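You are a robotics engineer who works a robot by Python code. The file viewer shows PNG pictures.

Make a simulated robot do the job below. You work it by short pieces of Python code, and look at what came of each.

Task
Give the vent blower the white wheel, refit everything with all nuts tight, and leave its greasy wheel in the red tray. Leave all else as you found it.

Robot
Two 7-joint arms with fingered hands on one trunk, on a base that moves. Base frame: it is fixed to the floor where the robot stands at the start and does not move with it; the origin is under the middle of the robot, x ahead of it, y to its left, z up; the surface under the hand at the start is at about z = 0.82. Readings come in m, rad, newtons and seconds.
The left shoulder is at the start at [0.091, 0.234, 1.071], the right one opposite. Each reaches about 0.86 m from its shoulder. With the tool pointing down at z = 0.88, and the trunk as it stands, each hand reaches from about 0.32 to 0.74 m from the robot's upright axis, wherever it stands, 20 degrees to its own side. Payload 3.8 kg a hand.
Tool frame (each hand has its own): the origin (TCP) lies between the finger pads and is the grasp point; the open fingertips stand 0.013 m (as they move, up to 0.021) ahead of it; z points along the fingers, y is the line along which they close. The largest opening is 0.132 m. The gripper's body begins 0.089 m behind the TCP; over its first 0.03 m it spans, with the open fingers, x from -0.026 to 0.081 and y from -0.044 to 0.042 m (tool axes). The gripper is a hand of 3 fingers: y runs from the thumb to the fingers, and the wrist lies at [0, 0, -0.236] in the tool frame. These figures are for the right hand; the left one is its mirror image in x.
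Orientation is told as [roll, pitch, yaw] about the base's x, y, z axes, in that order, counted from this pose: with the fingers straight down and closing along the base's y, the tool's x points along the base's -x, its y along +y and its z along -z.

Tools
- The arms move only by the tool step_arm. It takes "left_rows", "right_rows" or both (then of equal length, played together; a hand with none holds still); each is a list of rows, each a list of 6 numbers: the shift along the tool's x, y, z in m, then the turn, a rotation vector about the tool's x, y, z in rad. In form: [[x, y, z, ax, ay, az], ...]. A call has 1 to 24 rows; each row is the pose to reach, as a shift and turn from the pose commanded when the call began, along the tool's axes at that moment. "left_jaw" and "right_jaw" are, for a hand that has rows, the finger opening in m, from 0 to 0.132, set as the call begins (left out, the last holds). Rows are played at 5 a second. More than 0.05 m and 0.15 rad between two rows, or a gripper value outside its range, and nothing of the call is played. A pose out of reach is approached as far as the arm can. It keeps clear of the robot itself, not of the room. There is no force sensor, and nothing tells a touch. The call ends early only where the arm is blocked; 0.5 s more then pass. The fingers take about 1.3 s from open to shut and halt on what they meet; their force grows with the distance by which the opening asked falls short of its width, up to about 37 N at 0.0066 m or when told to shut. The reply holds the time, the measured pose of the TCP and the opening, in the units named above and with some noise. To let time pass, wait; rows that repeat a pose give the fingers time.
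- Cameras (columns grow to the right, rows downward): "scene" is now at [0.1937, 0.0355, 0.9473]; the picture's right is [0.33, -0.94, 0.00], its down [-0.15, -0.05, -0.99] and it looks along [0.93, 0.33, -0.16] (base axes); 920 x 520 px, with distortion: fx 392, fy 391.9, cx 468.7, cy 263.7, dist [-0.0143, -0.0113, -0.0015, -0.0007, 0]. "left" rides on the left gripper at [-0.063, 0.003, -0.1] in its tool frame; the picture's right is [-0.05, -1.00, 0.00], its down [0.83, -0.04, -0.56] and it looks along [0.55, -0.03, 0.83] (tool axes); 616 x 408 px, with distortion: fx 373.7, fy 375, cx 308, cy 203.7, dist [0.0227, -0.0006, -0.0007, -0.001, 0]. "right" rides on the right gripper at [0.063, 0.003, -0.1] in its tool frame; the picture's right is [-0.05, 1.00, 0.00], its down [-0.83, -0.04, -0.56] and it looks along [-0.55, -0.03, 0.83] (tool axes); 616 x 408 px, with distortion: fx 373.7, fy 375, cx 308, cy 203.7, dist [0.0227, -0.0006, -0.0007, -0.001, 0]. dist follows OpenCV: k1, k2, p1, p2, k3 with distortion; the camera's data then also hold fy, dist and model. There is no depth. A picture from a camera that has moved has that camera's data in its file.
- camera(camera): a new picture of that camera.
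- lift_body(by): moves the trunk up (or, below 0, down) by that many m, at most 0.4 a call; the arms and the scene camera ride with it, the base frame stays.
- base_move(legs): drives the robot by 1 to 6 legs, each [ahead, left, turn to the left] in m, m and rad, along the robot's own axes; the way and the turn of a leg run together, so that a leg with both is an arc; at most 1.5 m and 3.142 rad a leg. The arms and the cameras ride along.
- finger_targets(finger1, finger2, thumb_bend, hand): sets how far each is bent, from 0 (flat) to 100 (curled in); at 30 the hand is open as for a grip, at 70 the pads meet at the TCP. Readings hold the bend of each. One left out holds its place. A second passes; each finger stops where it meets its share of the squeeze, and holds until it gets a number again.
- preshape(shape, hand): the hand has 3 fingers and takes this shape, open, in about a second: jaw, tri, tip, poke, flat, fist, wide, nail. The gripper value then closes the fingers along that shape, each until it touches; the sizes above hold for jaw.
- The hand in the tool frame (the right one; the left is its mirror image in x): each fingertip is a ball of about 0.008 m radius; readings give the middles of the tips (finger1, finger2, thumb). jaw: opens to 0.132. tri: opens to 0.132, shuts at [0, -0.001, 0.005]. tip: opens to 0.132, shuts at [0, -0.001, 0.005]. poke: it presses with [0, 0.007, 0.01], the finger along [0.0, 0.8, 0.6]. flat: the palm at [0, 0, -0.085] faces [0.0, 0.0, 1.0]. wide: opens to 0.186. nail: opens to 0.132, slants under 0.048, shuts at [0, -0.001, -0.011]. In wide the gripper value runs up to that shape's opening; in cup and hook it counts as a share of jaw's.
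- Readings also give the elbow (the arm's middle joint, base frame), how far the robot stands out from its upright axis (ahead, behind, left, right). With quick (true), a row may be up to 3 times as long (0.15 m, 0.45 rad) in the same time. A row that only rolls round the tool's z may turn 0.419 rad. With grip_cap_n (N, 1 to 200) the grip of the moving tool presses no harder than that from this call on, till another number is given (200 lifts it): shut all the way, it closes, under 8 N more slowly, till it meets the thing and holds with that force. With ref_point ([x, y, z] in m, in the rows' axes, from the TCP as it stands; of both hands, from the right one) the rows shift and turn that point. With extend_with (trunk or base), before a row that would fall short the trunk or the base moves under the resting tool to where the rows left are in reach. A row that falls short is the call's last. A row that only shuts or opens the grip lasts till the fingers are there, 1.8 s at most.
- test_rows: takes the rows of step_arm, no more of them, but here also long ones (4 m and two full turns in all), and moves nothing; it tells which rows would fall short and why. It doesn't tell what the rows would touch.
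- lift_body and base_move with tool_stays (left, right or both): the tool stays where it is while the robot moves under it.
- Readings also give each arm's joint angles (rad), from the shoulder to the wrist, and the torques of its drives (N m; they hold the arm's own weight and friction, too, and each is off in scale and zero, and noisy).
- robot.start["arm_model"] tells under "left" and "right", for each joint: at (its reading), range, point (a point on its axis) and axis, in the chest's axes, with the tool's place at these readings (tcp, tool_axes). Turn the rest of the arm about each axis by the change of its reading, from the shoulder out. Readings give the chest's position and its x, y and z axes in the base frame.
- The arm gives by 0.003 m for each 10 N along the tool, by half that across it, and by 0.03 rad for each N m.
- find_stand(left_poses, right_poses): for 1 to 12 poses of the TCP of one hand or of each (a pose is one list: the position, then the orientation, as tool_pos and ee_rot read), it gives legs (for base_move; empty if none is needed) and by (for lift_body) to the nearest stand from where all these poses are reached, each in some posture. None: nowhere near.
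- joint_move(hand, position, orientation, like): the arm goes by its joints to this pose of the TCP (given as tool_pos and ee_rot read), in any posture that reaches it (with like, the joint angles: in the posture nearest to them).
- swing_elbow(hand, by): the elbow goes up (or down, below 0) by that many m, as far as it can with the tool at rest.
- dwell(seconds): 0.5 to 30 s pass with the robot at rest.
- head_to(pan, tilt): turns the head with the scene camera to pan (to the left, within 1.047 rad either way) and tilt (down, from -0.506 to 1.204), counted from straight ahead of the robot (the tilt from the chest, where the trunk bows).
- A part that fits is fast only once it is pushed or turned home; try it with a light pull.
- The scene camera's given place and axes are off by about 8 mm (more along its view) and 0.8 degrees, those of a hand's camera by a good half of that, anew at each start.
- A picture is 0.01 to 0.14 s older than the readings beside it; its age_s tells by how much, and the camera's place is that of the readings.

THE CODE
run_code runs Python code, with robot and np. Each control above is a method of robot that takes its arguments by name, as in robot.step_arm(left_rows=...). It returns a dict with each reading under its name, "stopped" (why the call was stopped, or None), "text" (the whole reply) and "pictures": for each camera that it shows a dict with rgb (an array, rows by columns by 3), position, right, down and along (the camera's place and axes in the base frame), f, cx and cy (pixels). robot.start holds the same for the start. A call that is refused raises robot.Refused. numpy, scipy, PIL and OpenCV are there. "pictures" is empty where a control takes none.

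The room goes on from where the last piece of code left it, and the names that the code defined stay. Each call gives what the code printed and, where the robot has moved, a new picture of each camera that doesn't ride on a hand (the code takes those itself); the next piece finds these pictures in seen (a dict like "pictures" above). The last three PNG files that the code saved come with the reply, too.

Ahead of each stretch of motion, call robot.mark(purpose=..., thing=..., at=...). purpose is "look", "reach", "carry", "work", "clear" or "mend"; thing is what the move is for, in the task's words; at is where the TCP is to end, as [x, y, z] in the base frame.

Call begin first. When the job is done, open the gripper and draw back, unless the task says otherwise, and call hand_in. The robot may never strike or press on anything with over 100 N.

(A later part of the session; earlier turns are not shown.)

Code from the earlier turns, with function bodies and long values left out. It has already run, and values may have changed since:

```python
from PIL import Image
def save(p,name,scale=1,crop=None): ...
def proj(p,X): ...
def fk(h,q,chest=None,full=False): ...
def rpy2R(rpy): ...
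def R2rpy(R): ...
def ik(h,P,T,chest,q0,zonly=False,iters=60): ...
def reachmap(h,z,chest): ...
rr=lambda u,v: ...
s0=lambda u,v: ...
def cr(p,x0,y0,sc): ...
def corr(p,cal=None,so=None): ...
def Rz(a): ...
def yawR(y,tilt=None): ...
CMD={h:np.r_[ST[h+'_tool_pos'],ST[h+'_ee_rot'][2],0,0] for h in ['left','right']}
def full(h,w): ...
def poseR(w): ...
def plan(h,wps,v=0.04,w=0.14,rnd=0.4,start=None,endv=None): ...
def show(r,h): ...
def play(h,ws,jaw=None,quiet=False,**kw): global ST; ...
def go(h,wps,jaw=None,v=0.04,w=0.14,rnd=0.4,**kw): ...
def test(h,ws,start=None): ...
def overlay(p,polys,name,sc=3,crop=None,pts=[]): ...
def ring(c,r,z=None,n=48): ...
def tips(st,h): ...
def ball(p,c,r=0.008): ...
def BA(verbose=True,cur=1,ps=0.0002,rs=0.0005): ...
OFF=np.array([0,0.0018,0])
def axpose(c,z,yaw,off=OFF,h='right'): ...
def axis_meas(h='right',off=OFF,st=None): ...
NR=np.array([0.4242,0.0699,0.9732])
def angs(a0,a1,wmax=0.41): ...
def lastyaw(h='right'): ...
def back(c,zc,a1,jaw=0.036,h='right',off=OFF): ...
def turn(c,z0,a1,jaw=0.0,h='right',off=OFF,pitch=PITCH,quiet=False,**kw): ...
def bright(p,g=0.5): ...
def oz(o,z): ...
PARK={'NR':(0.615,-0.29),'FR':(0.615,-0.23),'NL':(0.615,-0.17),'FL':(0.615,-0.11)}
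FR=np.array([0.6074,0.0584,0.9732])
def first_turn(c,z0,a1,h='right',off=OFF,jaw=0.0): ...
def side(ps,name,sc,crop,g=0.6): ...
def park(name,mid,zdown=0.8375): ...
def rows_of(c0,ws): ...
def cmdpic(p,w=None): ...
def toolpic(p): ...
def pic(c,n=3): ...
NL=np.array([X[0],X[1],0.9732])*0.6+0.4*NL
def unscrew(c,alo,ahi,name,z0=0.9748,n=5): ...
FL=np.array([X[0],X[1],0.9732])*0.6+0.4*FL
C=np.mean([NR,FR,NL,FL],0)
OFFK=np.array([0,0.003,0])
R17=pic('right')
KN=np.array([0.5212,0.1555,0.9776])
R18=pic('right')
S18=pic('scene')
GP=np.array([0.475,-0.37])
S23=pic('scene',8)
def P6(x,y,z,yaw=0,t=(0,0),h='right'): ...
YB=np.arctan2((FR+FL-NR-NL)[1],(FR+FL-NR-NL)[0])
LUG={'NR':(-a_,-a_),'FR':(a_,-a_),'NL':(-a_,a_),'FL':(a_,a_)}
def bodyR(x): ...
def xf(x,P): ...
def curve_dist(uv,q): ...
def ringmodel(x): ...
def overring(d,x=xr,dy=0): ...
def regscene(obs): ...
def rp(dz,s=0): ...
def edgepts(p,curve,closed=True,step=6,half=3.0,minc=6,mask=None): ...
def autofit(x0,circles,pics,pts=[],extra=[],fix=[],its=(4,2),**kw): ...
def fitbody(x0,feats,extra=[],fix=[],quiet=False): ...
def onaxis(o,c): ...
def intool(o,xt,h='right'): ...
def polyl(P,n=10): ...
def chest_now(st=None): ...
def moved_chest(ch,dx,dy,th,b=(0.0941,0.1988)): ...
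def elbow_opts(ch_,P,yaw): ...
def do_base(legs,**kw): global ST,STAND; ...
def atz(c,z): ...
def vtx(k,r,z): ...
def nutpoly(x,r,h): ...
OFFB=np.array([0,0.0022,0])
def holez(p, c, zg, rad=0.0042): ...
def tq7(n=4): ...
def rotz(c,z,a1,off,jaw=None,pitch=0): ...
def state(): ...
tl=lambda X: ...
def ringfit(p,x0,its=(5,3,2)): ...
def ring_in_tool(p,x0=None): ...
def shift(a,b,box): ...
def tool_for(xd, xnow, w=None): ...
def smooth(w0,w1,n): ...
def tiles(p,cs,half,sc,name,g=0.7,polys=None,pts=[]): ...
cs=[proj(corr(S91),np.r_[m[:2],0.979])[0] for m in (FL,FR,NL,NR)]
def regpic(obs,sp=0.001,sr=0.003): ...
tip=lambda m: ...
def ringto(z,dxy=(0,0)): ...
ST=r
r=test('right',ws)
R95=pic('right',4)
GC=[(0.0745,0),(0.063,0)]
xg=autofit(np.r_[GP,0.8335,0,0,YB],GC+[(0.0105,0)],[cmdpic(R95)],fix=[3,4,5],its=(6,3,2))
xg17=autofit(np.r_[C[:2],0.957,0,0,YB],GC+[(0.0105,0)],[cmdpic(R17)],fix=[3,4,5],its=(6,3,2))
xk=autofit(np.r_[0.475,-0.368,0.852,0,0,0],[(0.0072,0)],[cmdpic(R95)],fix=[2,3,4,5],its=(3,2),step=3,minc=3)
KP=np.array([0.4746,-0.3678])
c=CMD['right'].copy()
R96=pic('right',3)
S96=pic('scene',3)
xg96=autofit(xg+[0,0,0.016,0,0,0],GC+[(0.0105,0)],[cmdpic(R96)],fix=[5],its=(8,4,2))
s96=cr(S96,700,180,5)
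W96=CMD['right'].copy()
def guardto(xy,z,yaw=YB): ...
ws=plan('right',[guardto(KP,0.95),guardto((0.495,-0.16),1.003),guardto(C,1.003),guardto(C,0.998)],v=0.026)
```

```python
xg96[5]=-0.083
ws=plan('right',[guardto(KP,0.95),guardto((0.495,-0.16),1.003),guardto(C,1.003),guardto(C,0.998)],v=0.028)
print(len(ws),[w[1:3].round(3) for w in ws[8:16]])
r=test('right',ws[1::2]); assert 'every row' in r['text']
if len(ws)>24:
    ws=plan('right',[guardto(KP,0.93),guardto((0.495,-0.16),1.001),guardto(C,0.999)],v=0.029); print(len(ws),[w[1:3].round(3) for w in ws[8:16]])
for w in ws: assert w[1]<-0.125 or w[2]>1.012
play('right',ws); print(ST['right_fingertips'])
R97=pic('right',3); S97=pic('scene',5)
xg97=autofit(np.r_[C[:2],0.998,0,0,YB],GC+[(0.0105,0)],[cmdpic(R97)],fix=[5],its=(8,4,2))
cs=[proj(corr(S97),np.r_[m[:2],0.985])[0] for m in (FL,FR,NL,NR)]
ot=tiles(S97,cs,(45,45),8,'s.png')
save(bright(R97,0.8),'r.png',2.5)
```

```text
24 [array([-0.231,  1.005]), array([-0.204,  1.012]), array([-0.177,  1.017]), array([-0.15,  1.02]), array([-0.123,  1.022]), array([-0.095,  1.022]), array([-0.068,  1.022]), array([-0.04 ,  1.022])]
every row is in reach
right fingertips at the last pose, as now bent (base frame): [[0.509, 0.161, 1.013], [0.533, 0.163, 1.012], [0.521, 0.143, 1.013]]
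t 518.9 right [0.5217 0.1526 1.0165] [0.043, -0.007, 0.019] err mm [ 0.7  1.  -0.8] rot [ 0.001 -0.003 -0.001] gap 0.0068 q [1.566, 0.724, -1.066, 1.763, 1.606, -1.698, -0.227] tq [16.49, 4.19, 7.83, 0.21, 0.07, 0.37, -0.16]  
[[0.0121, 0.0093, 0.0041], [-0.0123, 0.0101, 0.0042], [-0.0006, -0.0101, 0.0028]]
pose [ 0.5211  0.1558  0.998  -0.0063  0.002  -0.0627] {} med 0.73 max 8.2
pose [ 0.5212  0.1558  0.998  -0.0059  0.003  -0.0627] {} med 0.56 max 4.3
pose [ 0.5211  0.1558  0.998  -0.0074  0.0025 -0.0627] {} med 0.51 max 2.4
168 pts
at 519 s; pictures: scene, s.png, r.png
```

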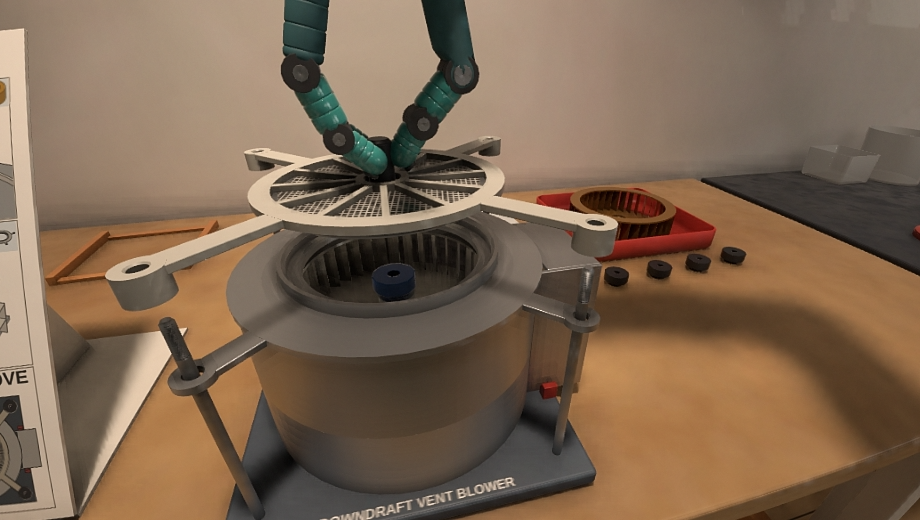

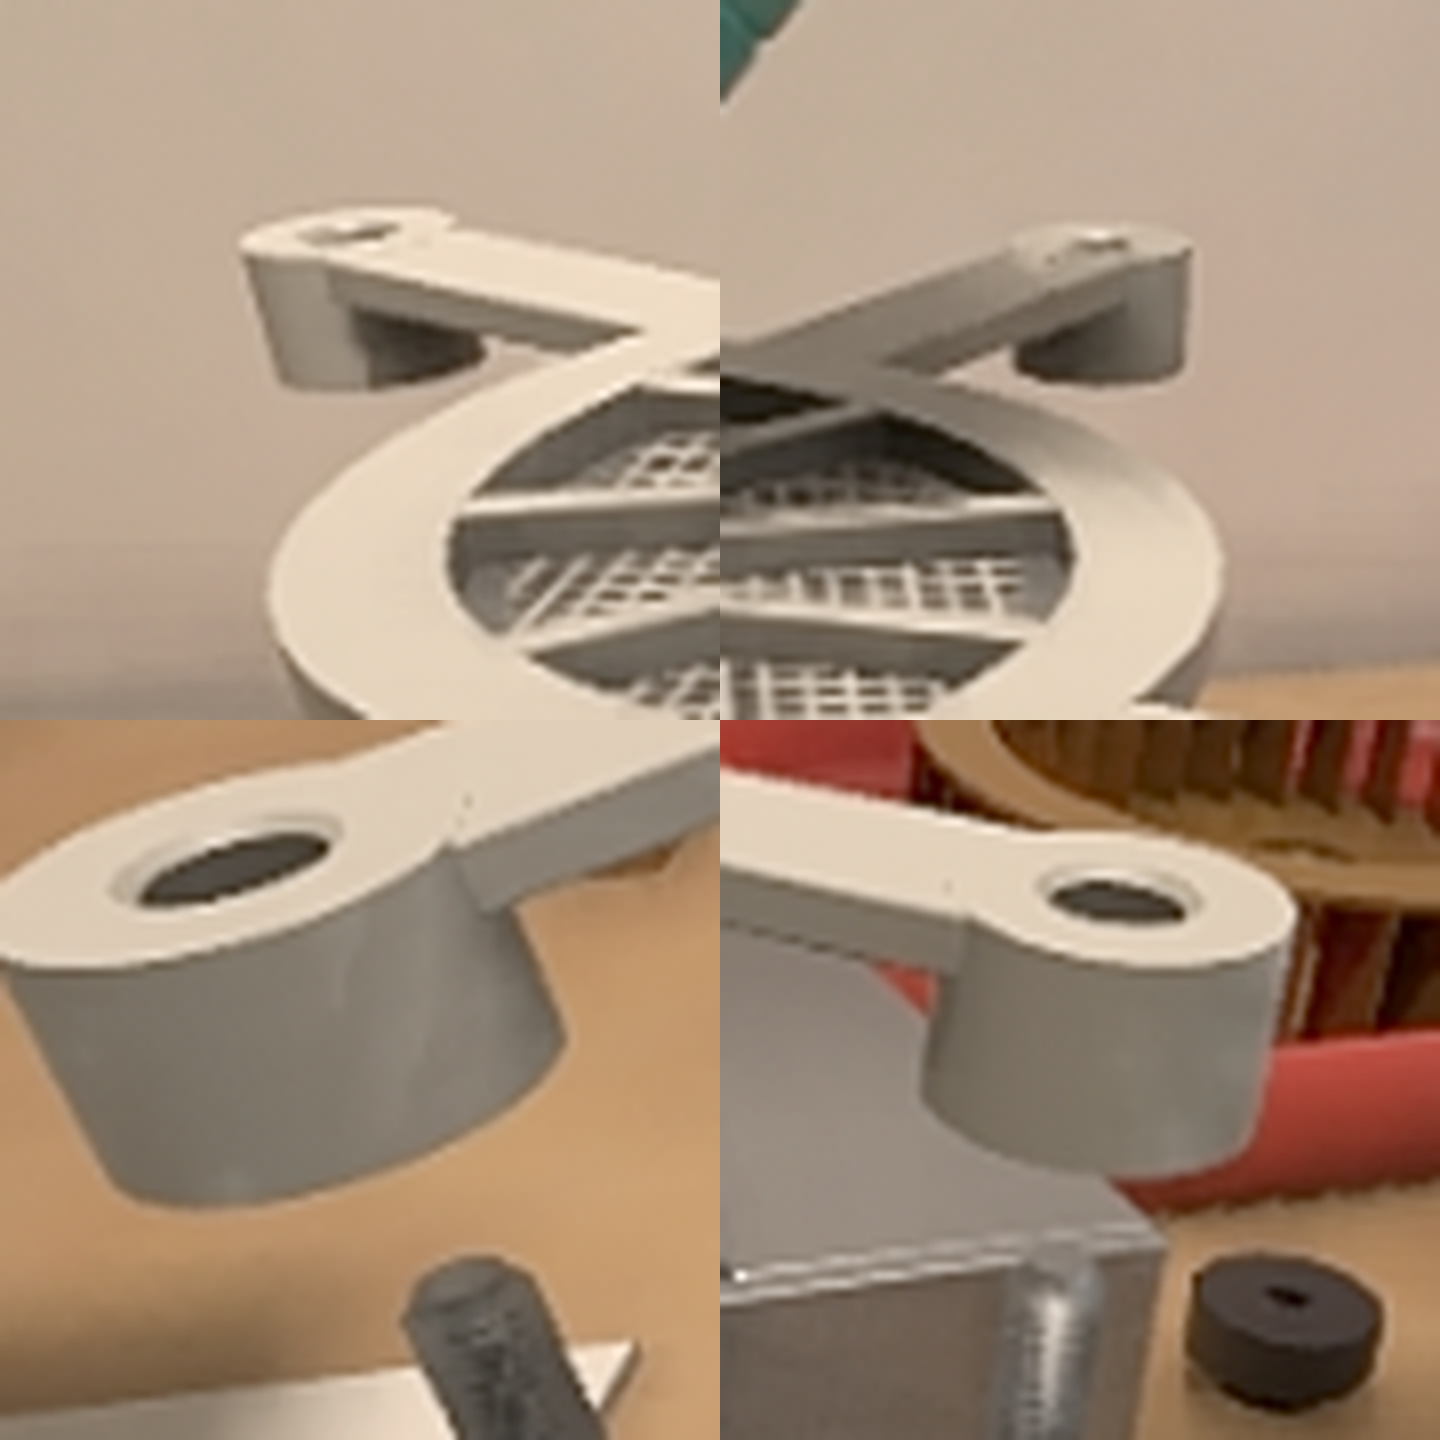

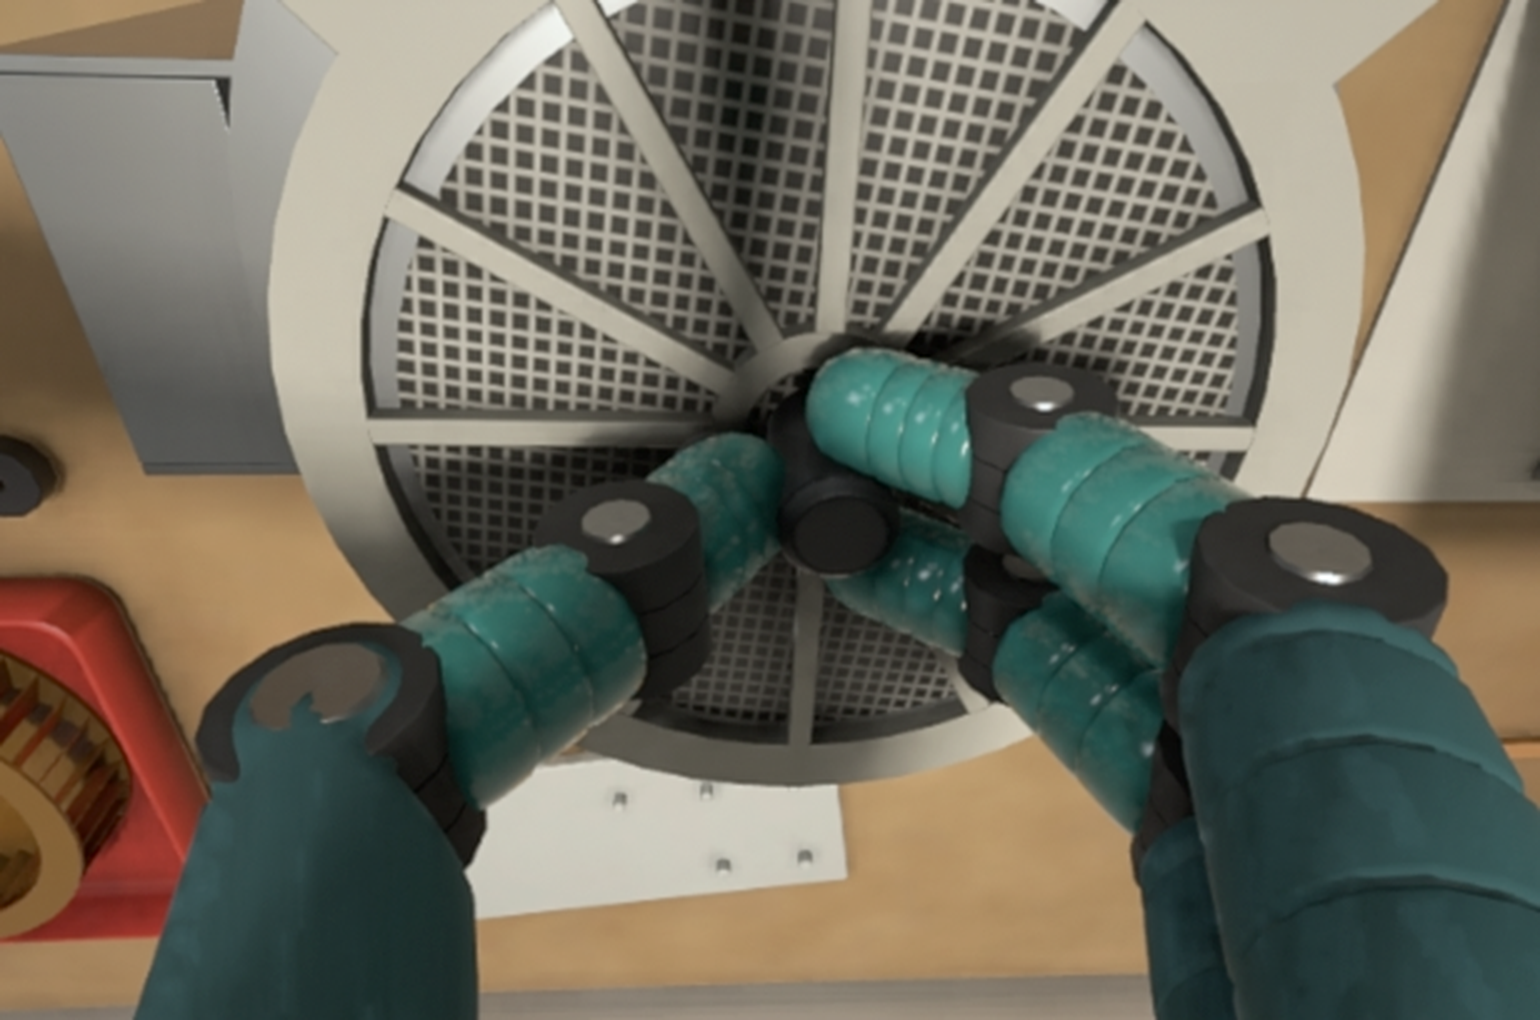

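```python
regpic([(ot(467,1280),tip(NL)),(ot(1056,1256),tip(NR))])
F=[(ot(350,230),('p',*LUG['FL'],0)),(ot(1100,241),('p',*LUG['FR'],0)),(ot(227,860),('p',*LUG['NL'],0)),(ot(1119,895),('p',*LUG['NR'],0))]
xp=fitbody(xg97,F)
xq=autofit(xp,GC,[S97],pts=F*6,its=(2,))
xs=autofit(xp,GC,[S97,cmdpic(R97)],pts=F*6,its=(3,2))
for x in (xp,xq,xs):
    print([(k,((xf(x,[*LUG[k],-0.013])[0]-tip(globals()[k]))*1e3).round(1)) for k in LUG])
xm=autofit(np.r_[xg97[:2],0.9935,xg97[3:]],[('r',0)],[cmdpic(R97)],extra=[('r',0.0585)],fix=[2,3,4,5],its=(3,2))
overlay(cmdpic(R97),[xf(xm[:6],ring([0,0,0],xm[6]))],'r.png',2.5)
```

```text
reg [-0.      0.0003 -0.0004 -0.0005 -0.0002  0.0001] [-0.  0.  0.  0.]
pose [ 0.5193  0.1566  0.9982 -0.0058 -0.0001 -0.076 ] {} med 0.03 max 0.2
pose [ 0.5197  0.1566  0.9981 -0.0052  0.0024 -0.0759] {} med 0.30 max 2.6
150 pts
pose [ 0.5207  0.156   0.998  -0.007  -0.0017 -0.0719] {} med 0.46 max 5.1
pose [ 0.521   0.1559  0.9978 -0.0072 -0.0018 -0.0706] {} med 0.45 max 5.5
300 pts
[('NR', array([-3.2,  2.2, 12.4])), ('FR', array([-3.6, -0.2, 12.5])), ('NL', array([ 0. ,  1.6, 11.4])), ('FL', array([ 0.1, -0.8, 11.5]))]
[('NR', array([-2.9,  2.2, 12.6])), ('FR', array([-3.3, -0.2, 12.2])), ('NL', array([ 0.3,  1.6, 11.6])), ('FL', array([ 0.4, -0.9, 11.3]))]
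[('NR', array([-1.1,  0.9, 12.1])), ('FR', array([-1.5, -0.5, 12.5])), ('NL', array([ 1.2,  0.4, 10.8])), ('FL', array([ 1.3, -1.1, 11.2]))]
pose [ 0.5209  0.1561  0.9935 -0.0074  0.0025 -0.0627] {'r': 0.0586} med 1.42 max 4.8
pose [ 0.5208  0.1561  0.9935 -0.0074  0.0025 -0.0627] {'r': 0.0586} med 0.85 max 2.7
61 pts
at 519 s; pictures: r.png
```

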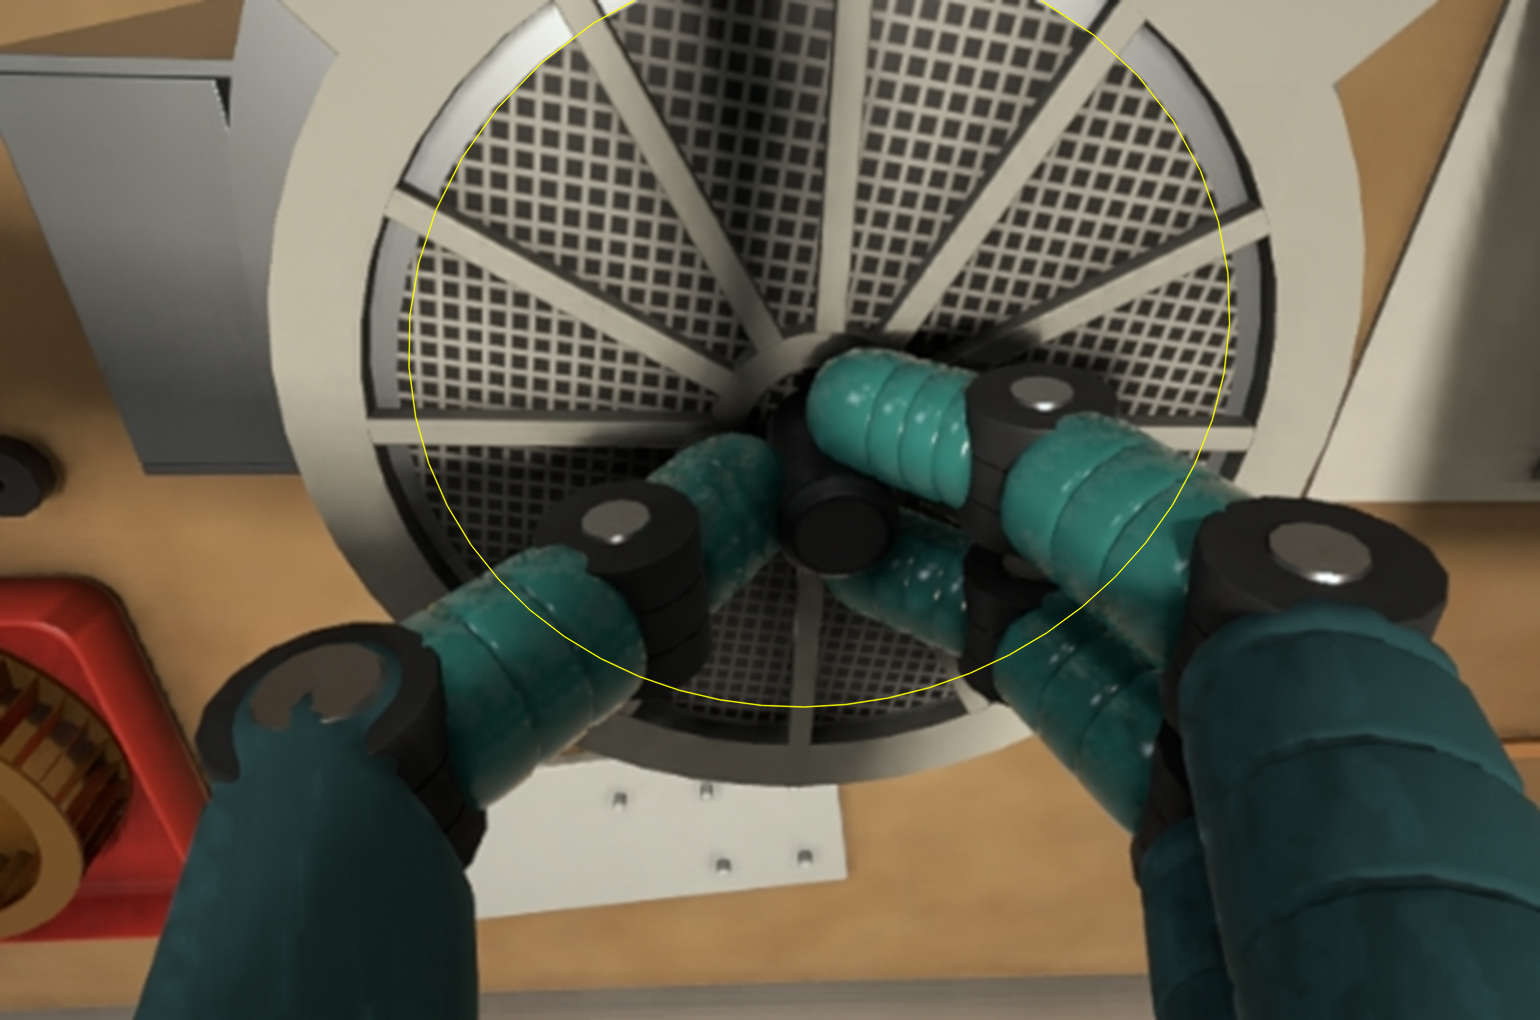

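```python
xn=np.r_[0.5199,0.1565,0.9981,-0.0058,0.001,-0.076]; W97=CMD['right'].copy()
def gto(z,dxy=(0,0),dyaw=0): return tool_for(np.r_[C[0]+dxy[0],C[1]+dxy[1],z,0,0,YB+0.002+dyaw],xn,W97)
robot.mark(purpose='work',thing='mesh and guard',at=list(gto(0.956)[:3]))
play('right',[gto(z) for z in (0.996,0.992,0.988,0.985,0.9825)])
R98=pic('right',3); S98=pic('scene',5)
xg98=autofit(np.r_[C[:2],0.9825,0,0,YB],GC+[(0.0105,0)],[cmdpic(R98)],fix=[5],its=(6,3,2))
gm=lambda x:[xf(x,ring([*LUG[k],z],r)) for k in LUG for r,z in ((0.0047,0),)]
ot=tiles(S98,cs,(45,45),8,'s.png',polys=gm(np.r_[C[:2],0.9825,0,0,YB]))
```

```text
t 520.2 right [0.5228 0.1519 1.0009] [0.055, -0.009, 0.034] err mm [ 0.6  1.  -0.7] rot [ 0.007 -0.003 -0.001] gap 0.0068 q [1.536, 0.726, -1.077, 1.773, 1.578, -1.672, -0.25] tq [16.43, 3.12, 8.05, 0.12, 0.02, 0.31, -0.09]  
pose [ 0.5222  0.1552  0.9824 -0.0049 -0.0014 -0.0627] {} med 0.57 max 8.1
pose [ 0.5222  0.1552  0.9823 -0.0048 -0.0022 -0.0627] {} med 0.52 max 3.4
pose [ 0.5222  0.1552  0.9823 -0.0048 -0.0021 -0.0627] {} med 0.47 max 2.4
163 pts
at 520 s; pictures: scene, s.png
```

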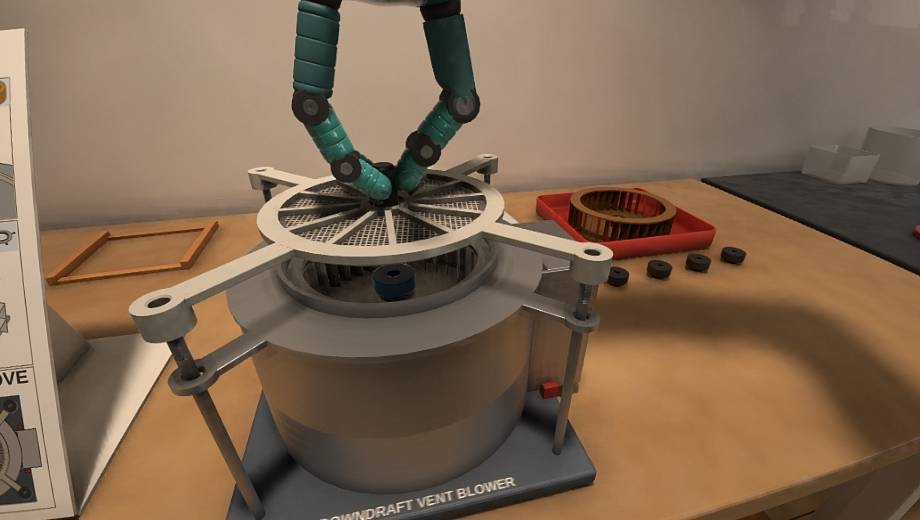

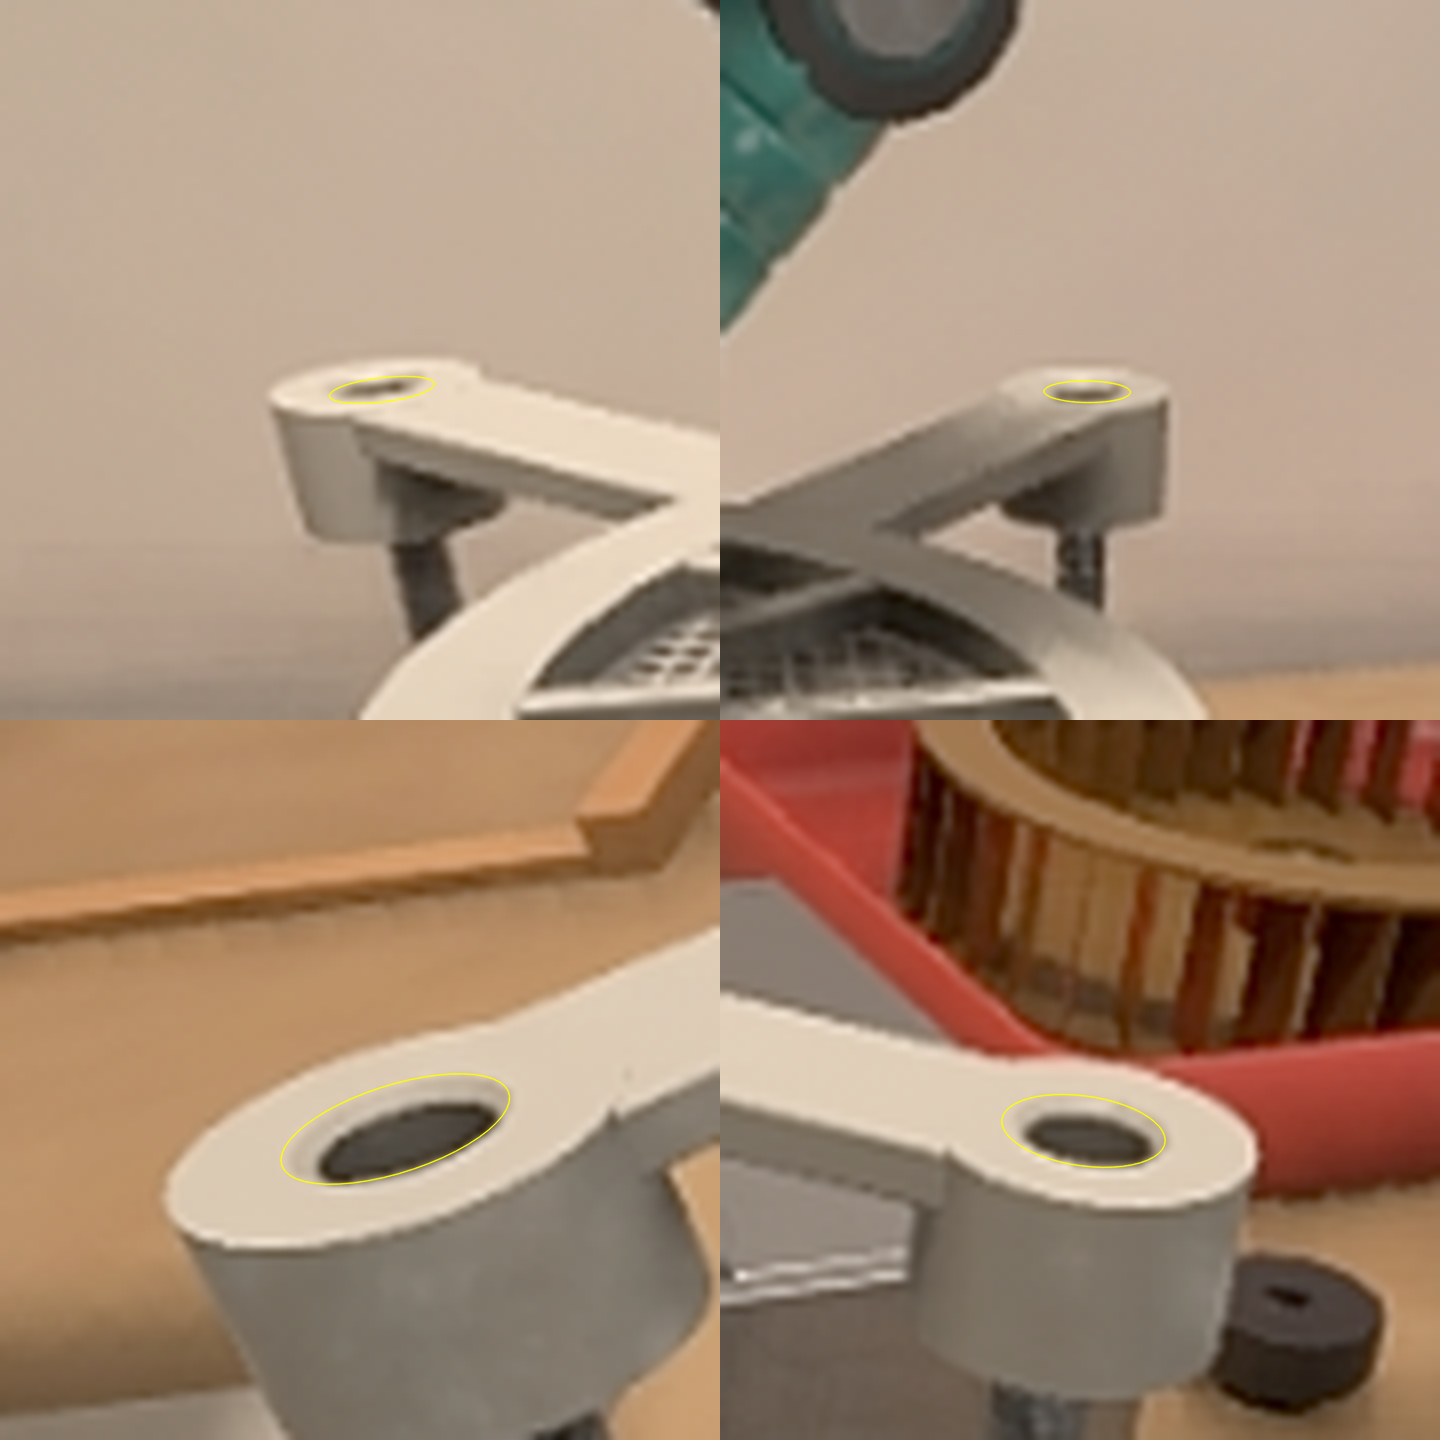

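```python
d=(0.0001,-0.0004)
play('right',[gto(z,d) for z in (0.979,0.974,0.969,0.9645,0.961,0.958,0.9555)]); print(ST['right_fingertips'])
R99=pic('right',3); S99=pic('scene',5)
xg99=autofit(np.r_[C[:2],0.957,0,0,YB],GC+[(0.0105,0)],[cmdpic(R99)],fix=[5],its=(6,3,2))
xg18=autofit(np.r_[C[:2],0.957,0,0,YB],GC+[(0.0105,0)],[cmdpic(R18)],fix=[5],its=(6,3,2))
side([R18,R99],'r.png',1.8,(100,0,560,340),0.8)
Image.fromarray(np.vstack([np.array(Image.fromarray(bright(p,0.8)['rgb']).crop((140,160,630,410)).resize((1470,750),Image.LANCZOS)) for p in (S18,S99)])).save('s.png')
```

```text
t 522.1 right [0.5222 0.1521 0.9727] [0.054, -0.009, 0.036] err mm [-0.1  1.6 -1.9] rot [ 0.006 -0.004  0.001] gap 0.0069 q [1.492, 0.717, -1.103, 1.778, 1.531, -1.637, -0.255] tq [16.91, 3.08, 8.25, -0.3, -0.05, 0.26, -0.09]  
[[0.0121, 0.0093, 0.0041], [-0.0123, 0.0101, 0.0042], [0.0003, -0.01, 0.0028]]
pose [ 0.522   0.155   0.9569 -0.0105 -0.0004 -0.0627] {} med 0.51 max 9.2
pose [ 0.5221  0.155   0.9569 -0.0109 -0.0008 -0.0627] {} med 0.47 max 3.3
pose [ 0.5221  0.155   0.9569 -0.0101 -0.0003 -0.0627] {} med 0.45 max 2.4
164 pts
pose [ 0.5222  0.156   0.957  -0.004  -0.0014 -0.0627] {} med 0.47 max 7.7
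pose [ 0.5222  0.156   0.957  -0.0027 -0.0012 -0.0627] {} med 0.47 max 3.2
pose [ 0.5222  0.156   0.957  -0.0032 -0.0013 -0.0627] {} med 0.44 max 2.3
164 pts
at 522 s; pictures: scene, r.png, s.png
```

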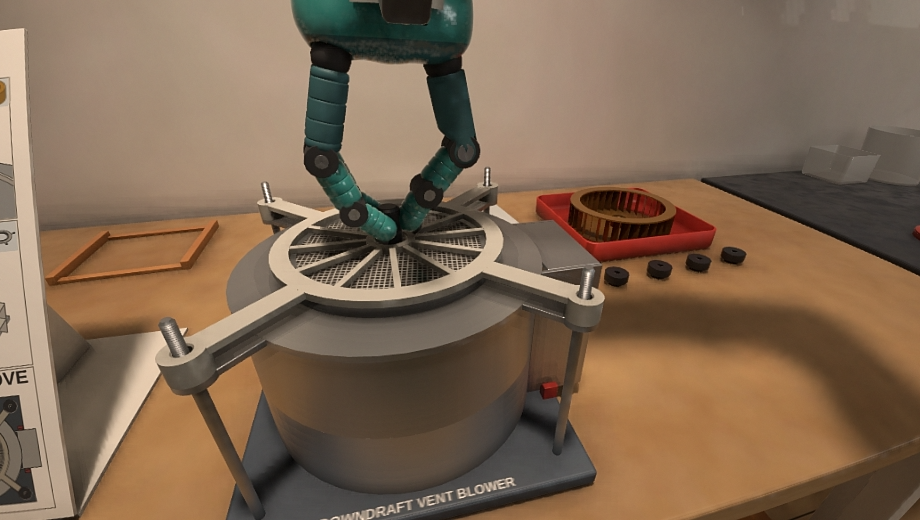

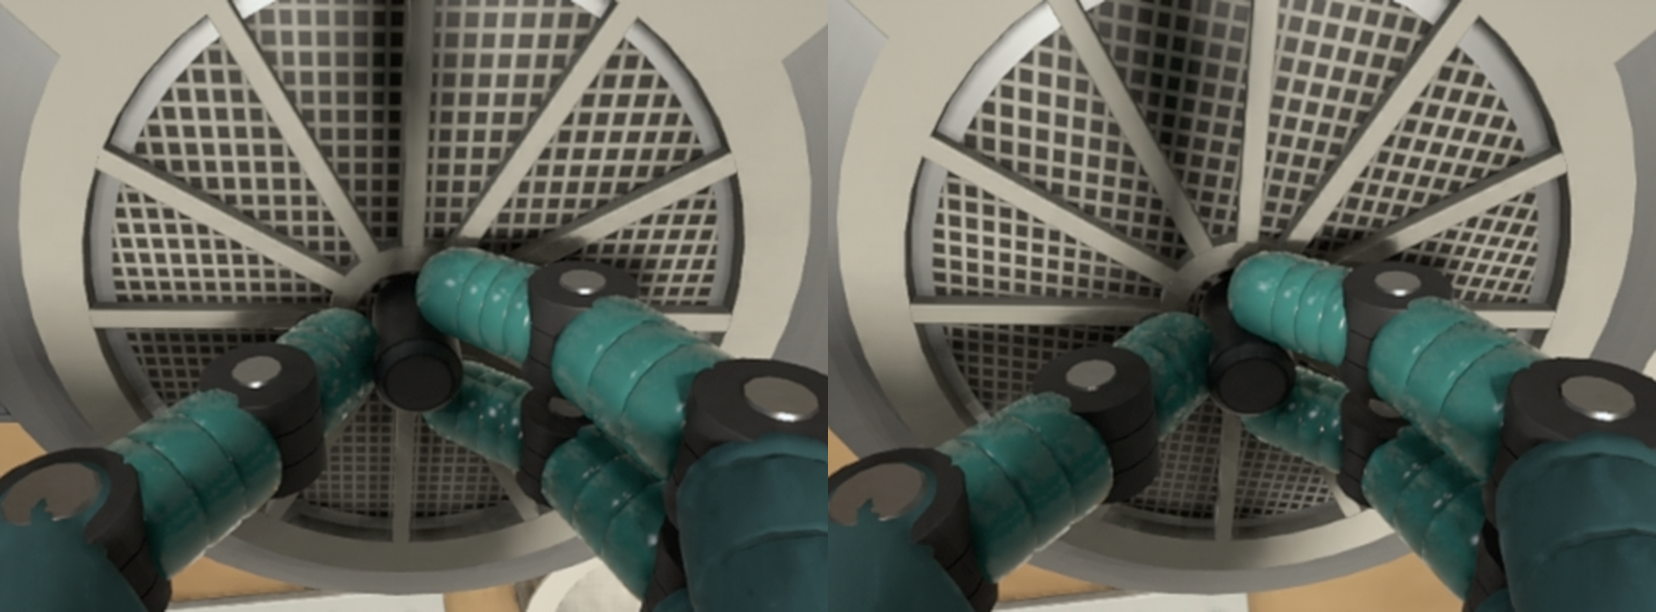

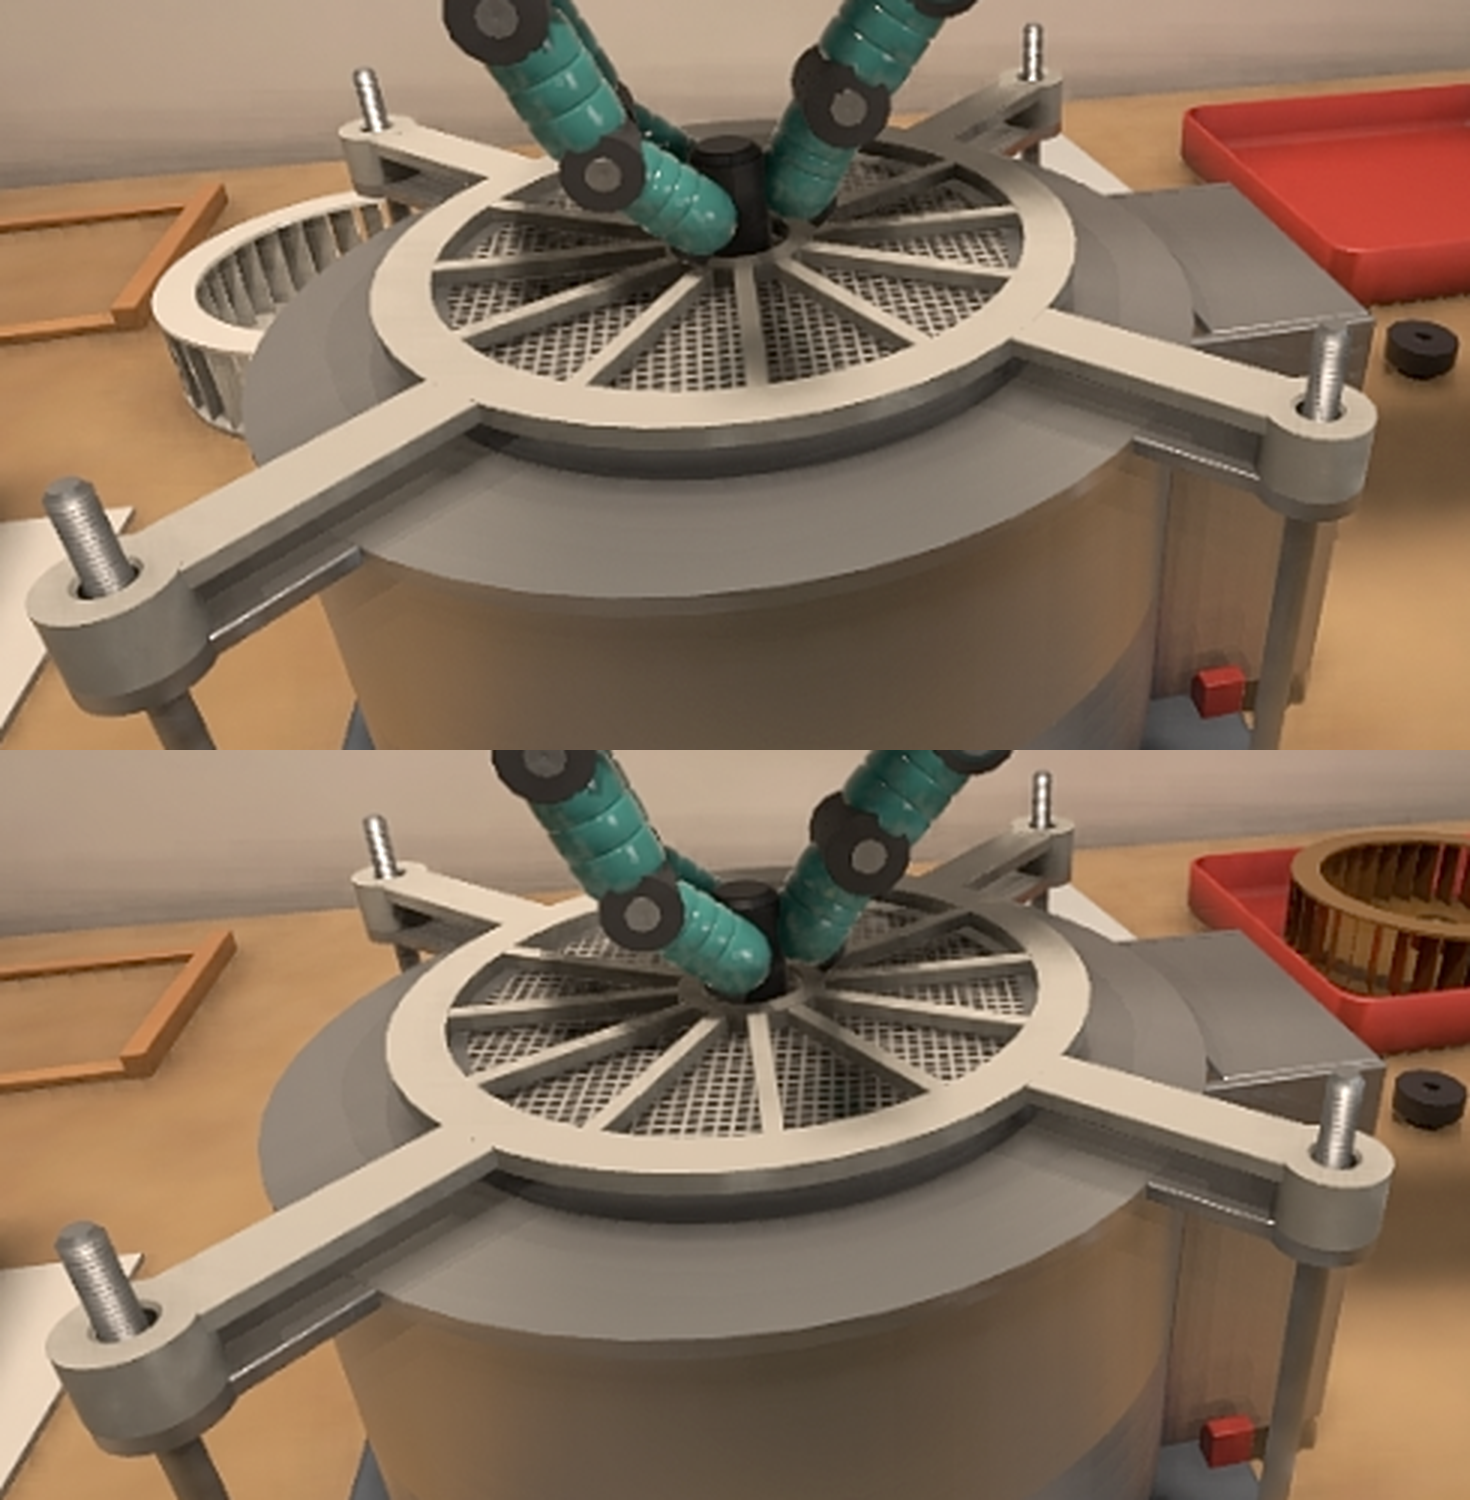

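```python
robot.mark(purpose='clear',thing='mesh and guard',at=[C[0],C[1],1.005])
c=CMD['right'].copy()
play('right',[c,c+[0,0,0.008,0,0,0],c+[0,0,0.022,0,0,0],c+[0,0,0.035,0,0,0]],jaw=0.03,grip_cap_n=200)
R100=pic('right',3)
YP=0.3
def nut_hover(name,mid):
    p=np.array(PARK[name][:2]); robot.mark(purpose='reach',thing='black nut',at=[p[0],p[1],0.836])
    ws=plan('right',mid+[axpose(p,0.93,YP,OFF),axpose(p,0.868,YP,OFF)],v=0.04)
    play('right',ws,jaw=0.036); a=pic('right',3); q=cmdpic(a)
    vc=proj(corr(q),np.r_[p,0.834])[0][1]
    x=autofit(np.r_[p,0.834,0,0,0],[(0.01355,0,lambda a_,X:a_[1]>vc),(0.01355,-0.0095,lambda a_,X:a_[1]<vc-22),(0.0033,0)],[q],fix=[3,4,5],its=(7,3,2),step=3,minc=3)
    overlay(cmdpic(bright(a,0.6)),[ring(x,0.01355),ring(x,0.0033),ring(x,0.01355,x[2]-0.0095)],'r.png',6,(250,90,410,230))
    return x
xn1=nut_hover('FL',[P6(0.535,0.08,1.015,0.1),P6(0.60,-0.08,1.0,0.25)])
side([R17,R100],'w.png',3,(200,60,450,260),0.7)
```

```text
t 524.1 right [0.5219 0.1504 1.0105] [0.043, -0.01, 0.035] err mm [-0.4 -0.1  0.9] rot [-0.005 -0.005 -0.001] gap 0.0298 q [1.566, 0.735, -1.086, 1.77, 1.604, -1.677, -0.248] tq [16.86, 3.16, 7.74, -0.54, 0.16, 0.14, -0.03]  
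t 526.7 right [ 0.6167 -0.1109  0.8678] [-0.002, -0.007, 0.299] err mm [ 1.3  0.8 -0.6] rot [ 0.    -0.007 -0.001] gap 0.0353 q [1.204, 1.058, -1.101, 1.435, 1.443, -1.45, -1.255] tq [15.06, 5.89, 7.35, 0.25, 0.02, 0.26, -0.01]  
pose [ 0.6117 -0.1111  0.8372 -0.      0.      0.    ] {} med 0.52 max 11.5
pose [ 0.6117 -0.1112  0.8372 -0.      0.      0.    ] {} med 0.56 max 3.1
pose [ 0.612  -0.1111  0.8366 -0.      0.     -0.    ] {} med 0.46 max 2.4
65 pts
at 527 s; pictures: scene, r.png, w.png
```

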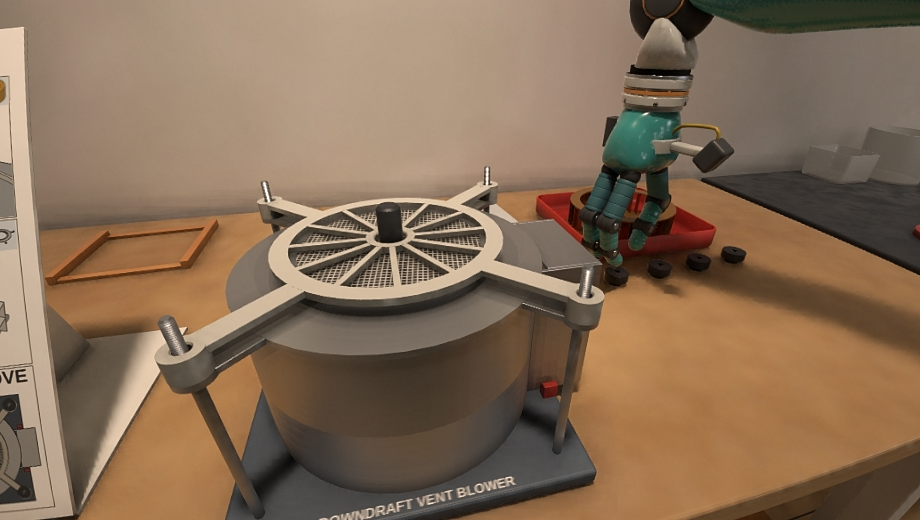

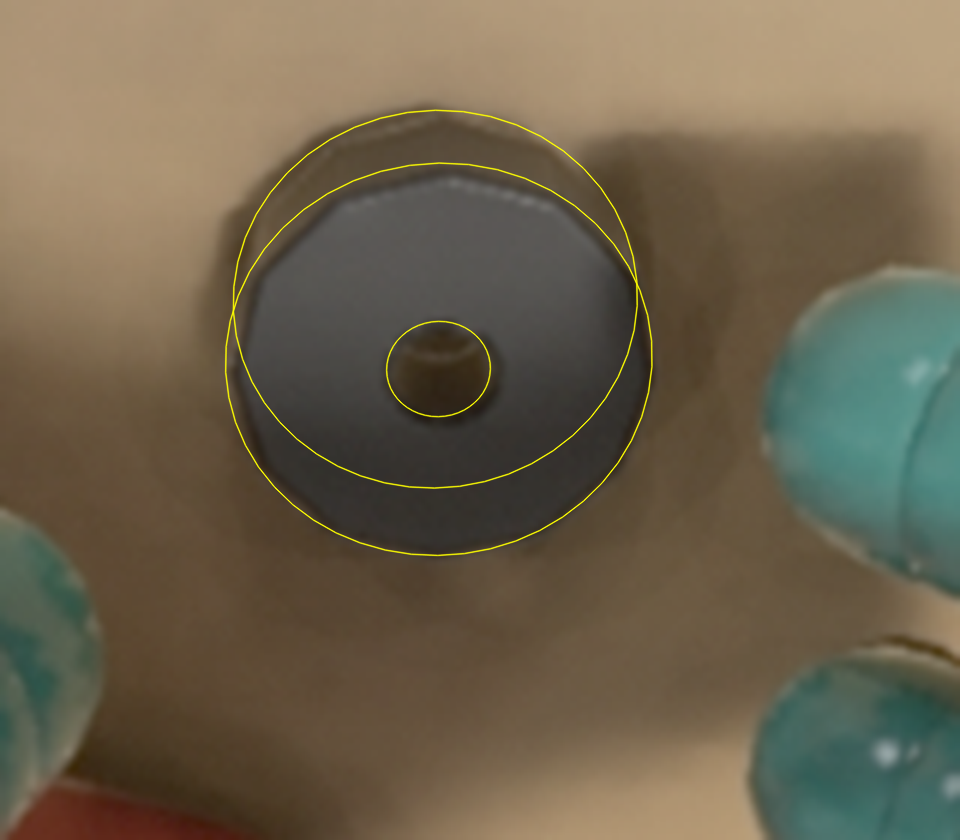

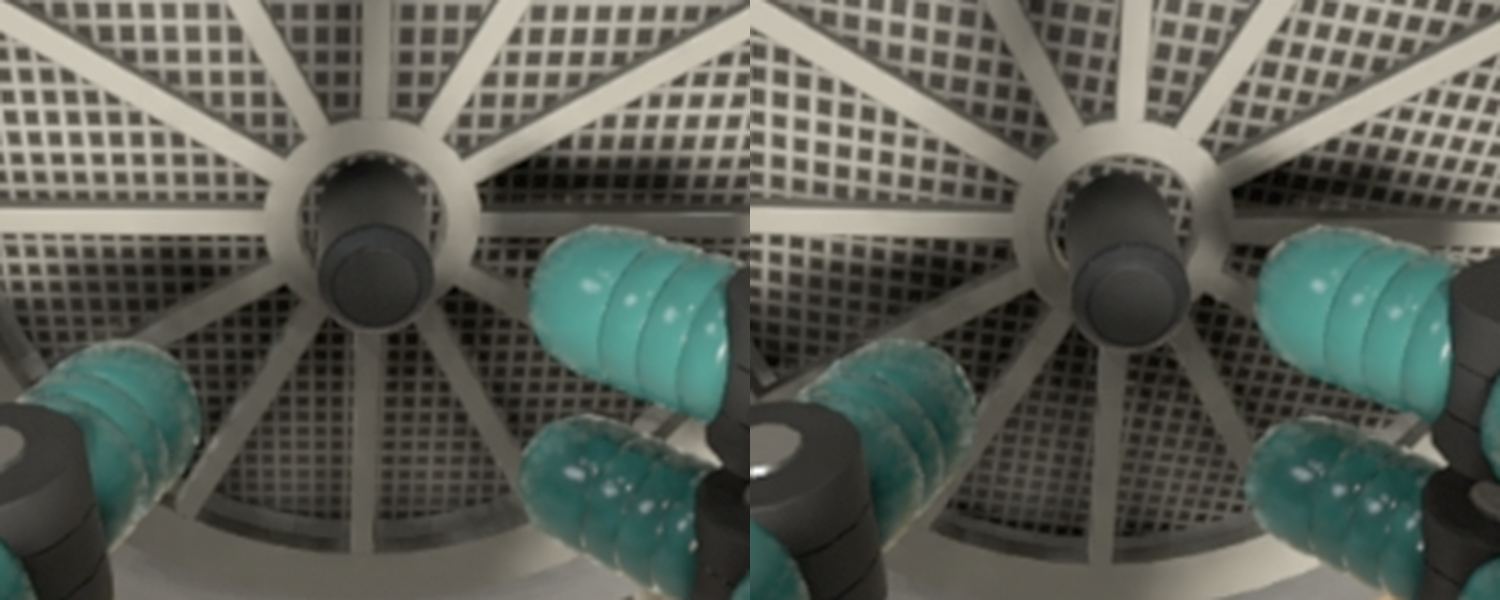

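```python
def nut_hover(name,mid):
    global HV
    p=np.array(PARK[name][:2]); robot.mark(purpose='reach',thing='black nut',at=[p[0],p[1],0.836])
    ws=plan('right',mid+[axpose(p,0.93,YP,OFF),axpose(p,0.868,YP,OFF)],v=0.04)
    play('right',ws,jaw=0.036); HV=pic('right',3)
    save(bright(HV,0.6),'r.png',6,(250,90,410,230))
def nut_pick(p,stud):
    global NP
    go('right',[axpose(p,0.8358,YP,OFFB)],v=0.014)
    c=CMD['right'].copy()
    play('right',[c],jaw=0.0,grip_cap_n=20)
    robot.mark(purpose='carry',thing='black nut',at=[stud[0],stud[1],0.979])
    play('right',[c+[0,0,d,0,0,0] for d in (0.001,0.008,0.02)]); print(ST['right_fingertips'])
    NP=pic('right',4); save(bright(NP,0.5),'r.png',8,(260,130,400,260))
HV=pic('right',3); p=oz(cr(cmdpic(HV),250,90,6)(445,374),0.8335); print(p)
nut_pick(p,FL)
```

```text
[ 0.6136 -0.1101  0.8335]
t 527.8 right [ 0.6143 -0.1106  0.8359] [-0.002, -0.007, 0.299] err mm [ 0.2  1.6 -0.3] rot [ 0.    -0.007 -0.001] gap 0.0353 q [1.173, 1.031, -1.145, 1.403, 1.426, -1.382, -1.264] tq [15.59, 6.29, 7.38, 0.37, -0.02, 0.23, -0.06]  
t 528.9 right [ 0.6142 -0.1107  0.8361] [-0.002, -0.007, 0.299] err mm [ 0.1  1.5 -0.1] rot [ 0.    -0.007 -0.001] gap 0.0198 q [1.173, 1.033, -1.145, 1.403, 1.426, -1.382, -1.262] tq [15.6, 6.48, 7.15, 0.01, 0.04, 0.28, -0.07]  
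t 530.0 right [ 0.6142 -0.1113  0.856 ] [-0.002, -0.007, 0.299] err mm [ 0.1  0.9 -0.2] rot [ 0.    -0.007 -0.001] gap 0.0191 q [1.194, 1.056, -1.129, 1.429, 1.443, -1.417, -1.255] tq [16.16, 5.92, 7.38, -0.31, 0.15, 0.14, -0.08]  
[[0.0132, 0.0177, 0.0055], [-0.0121, 0.0198, 0.0051], [-0.0003, -0.0168, 0.0039]]
at 530 s; pictures: scene, r.png
```

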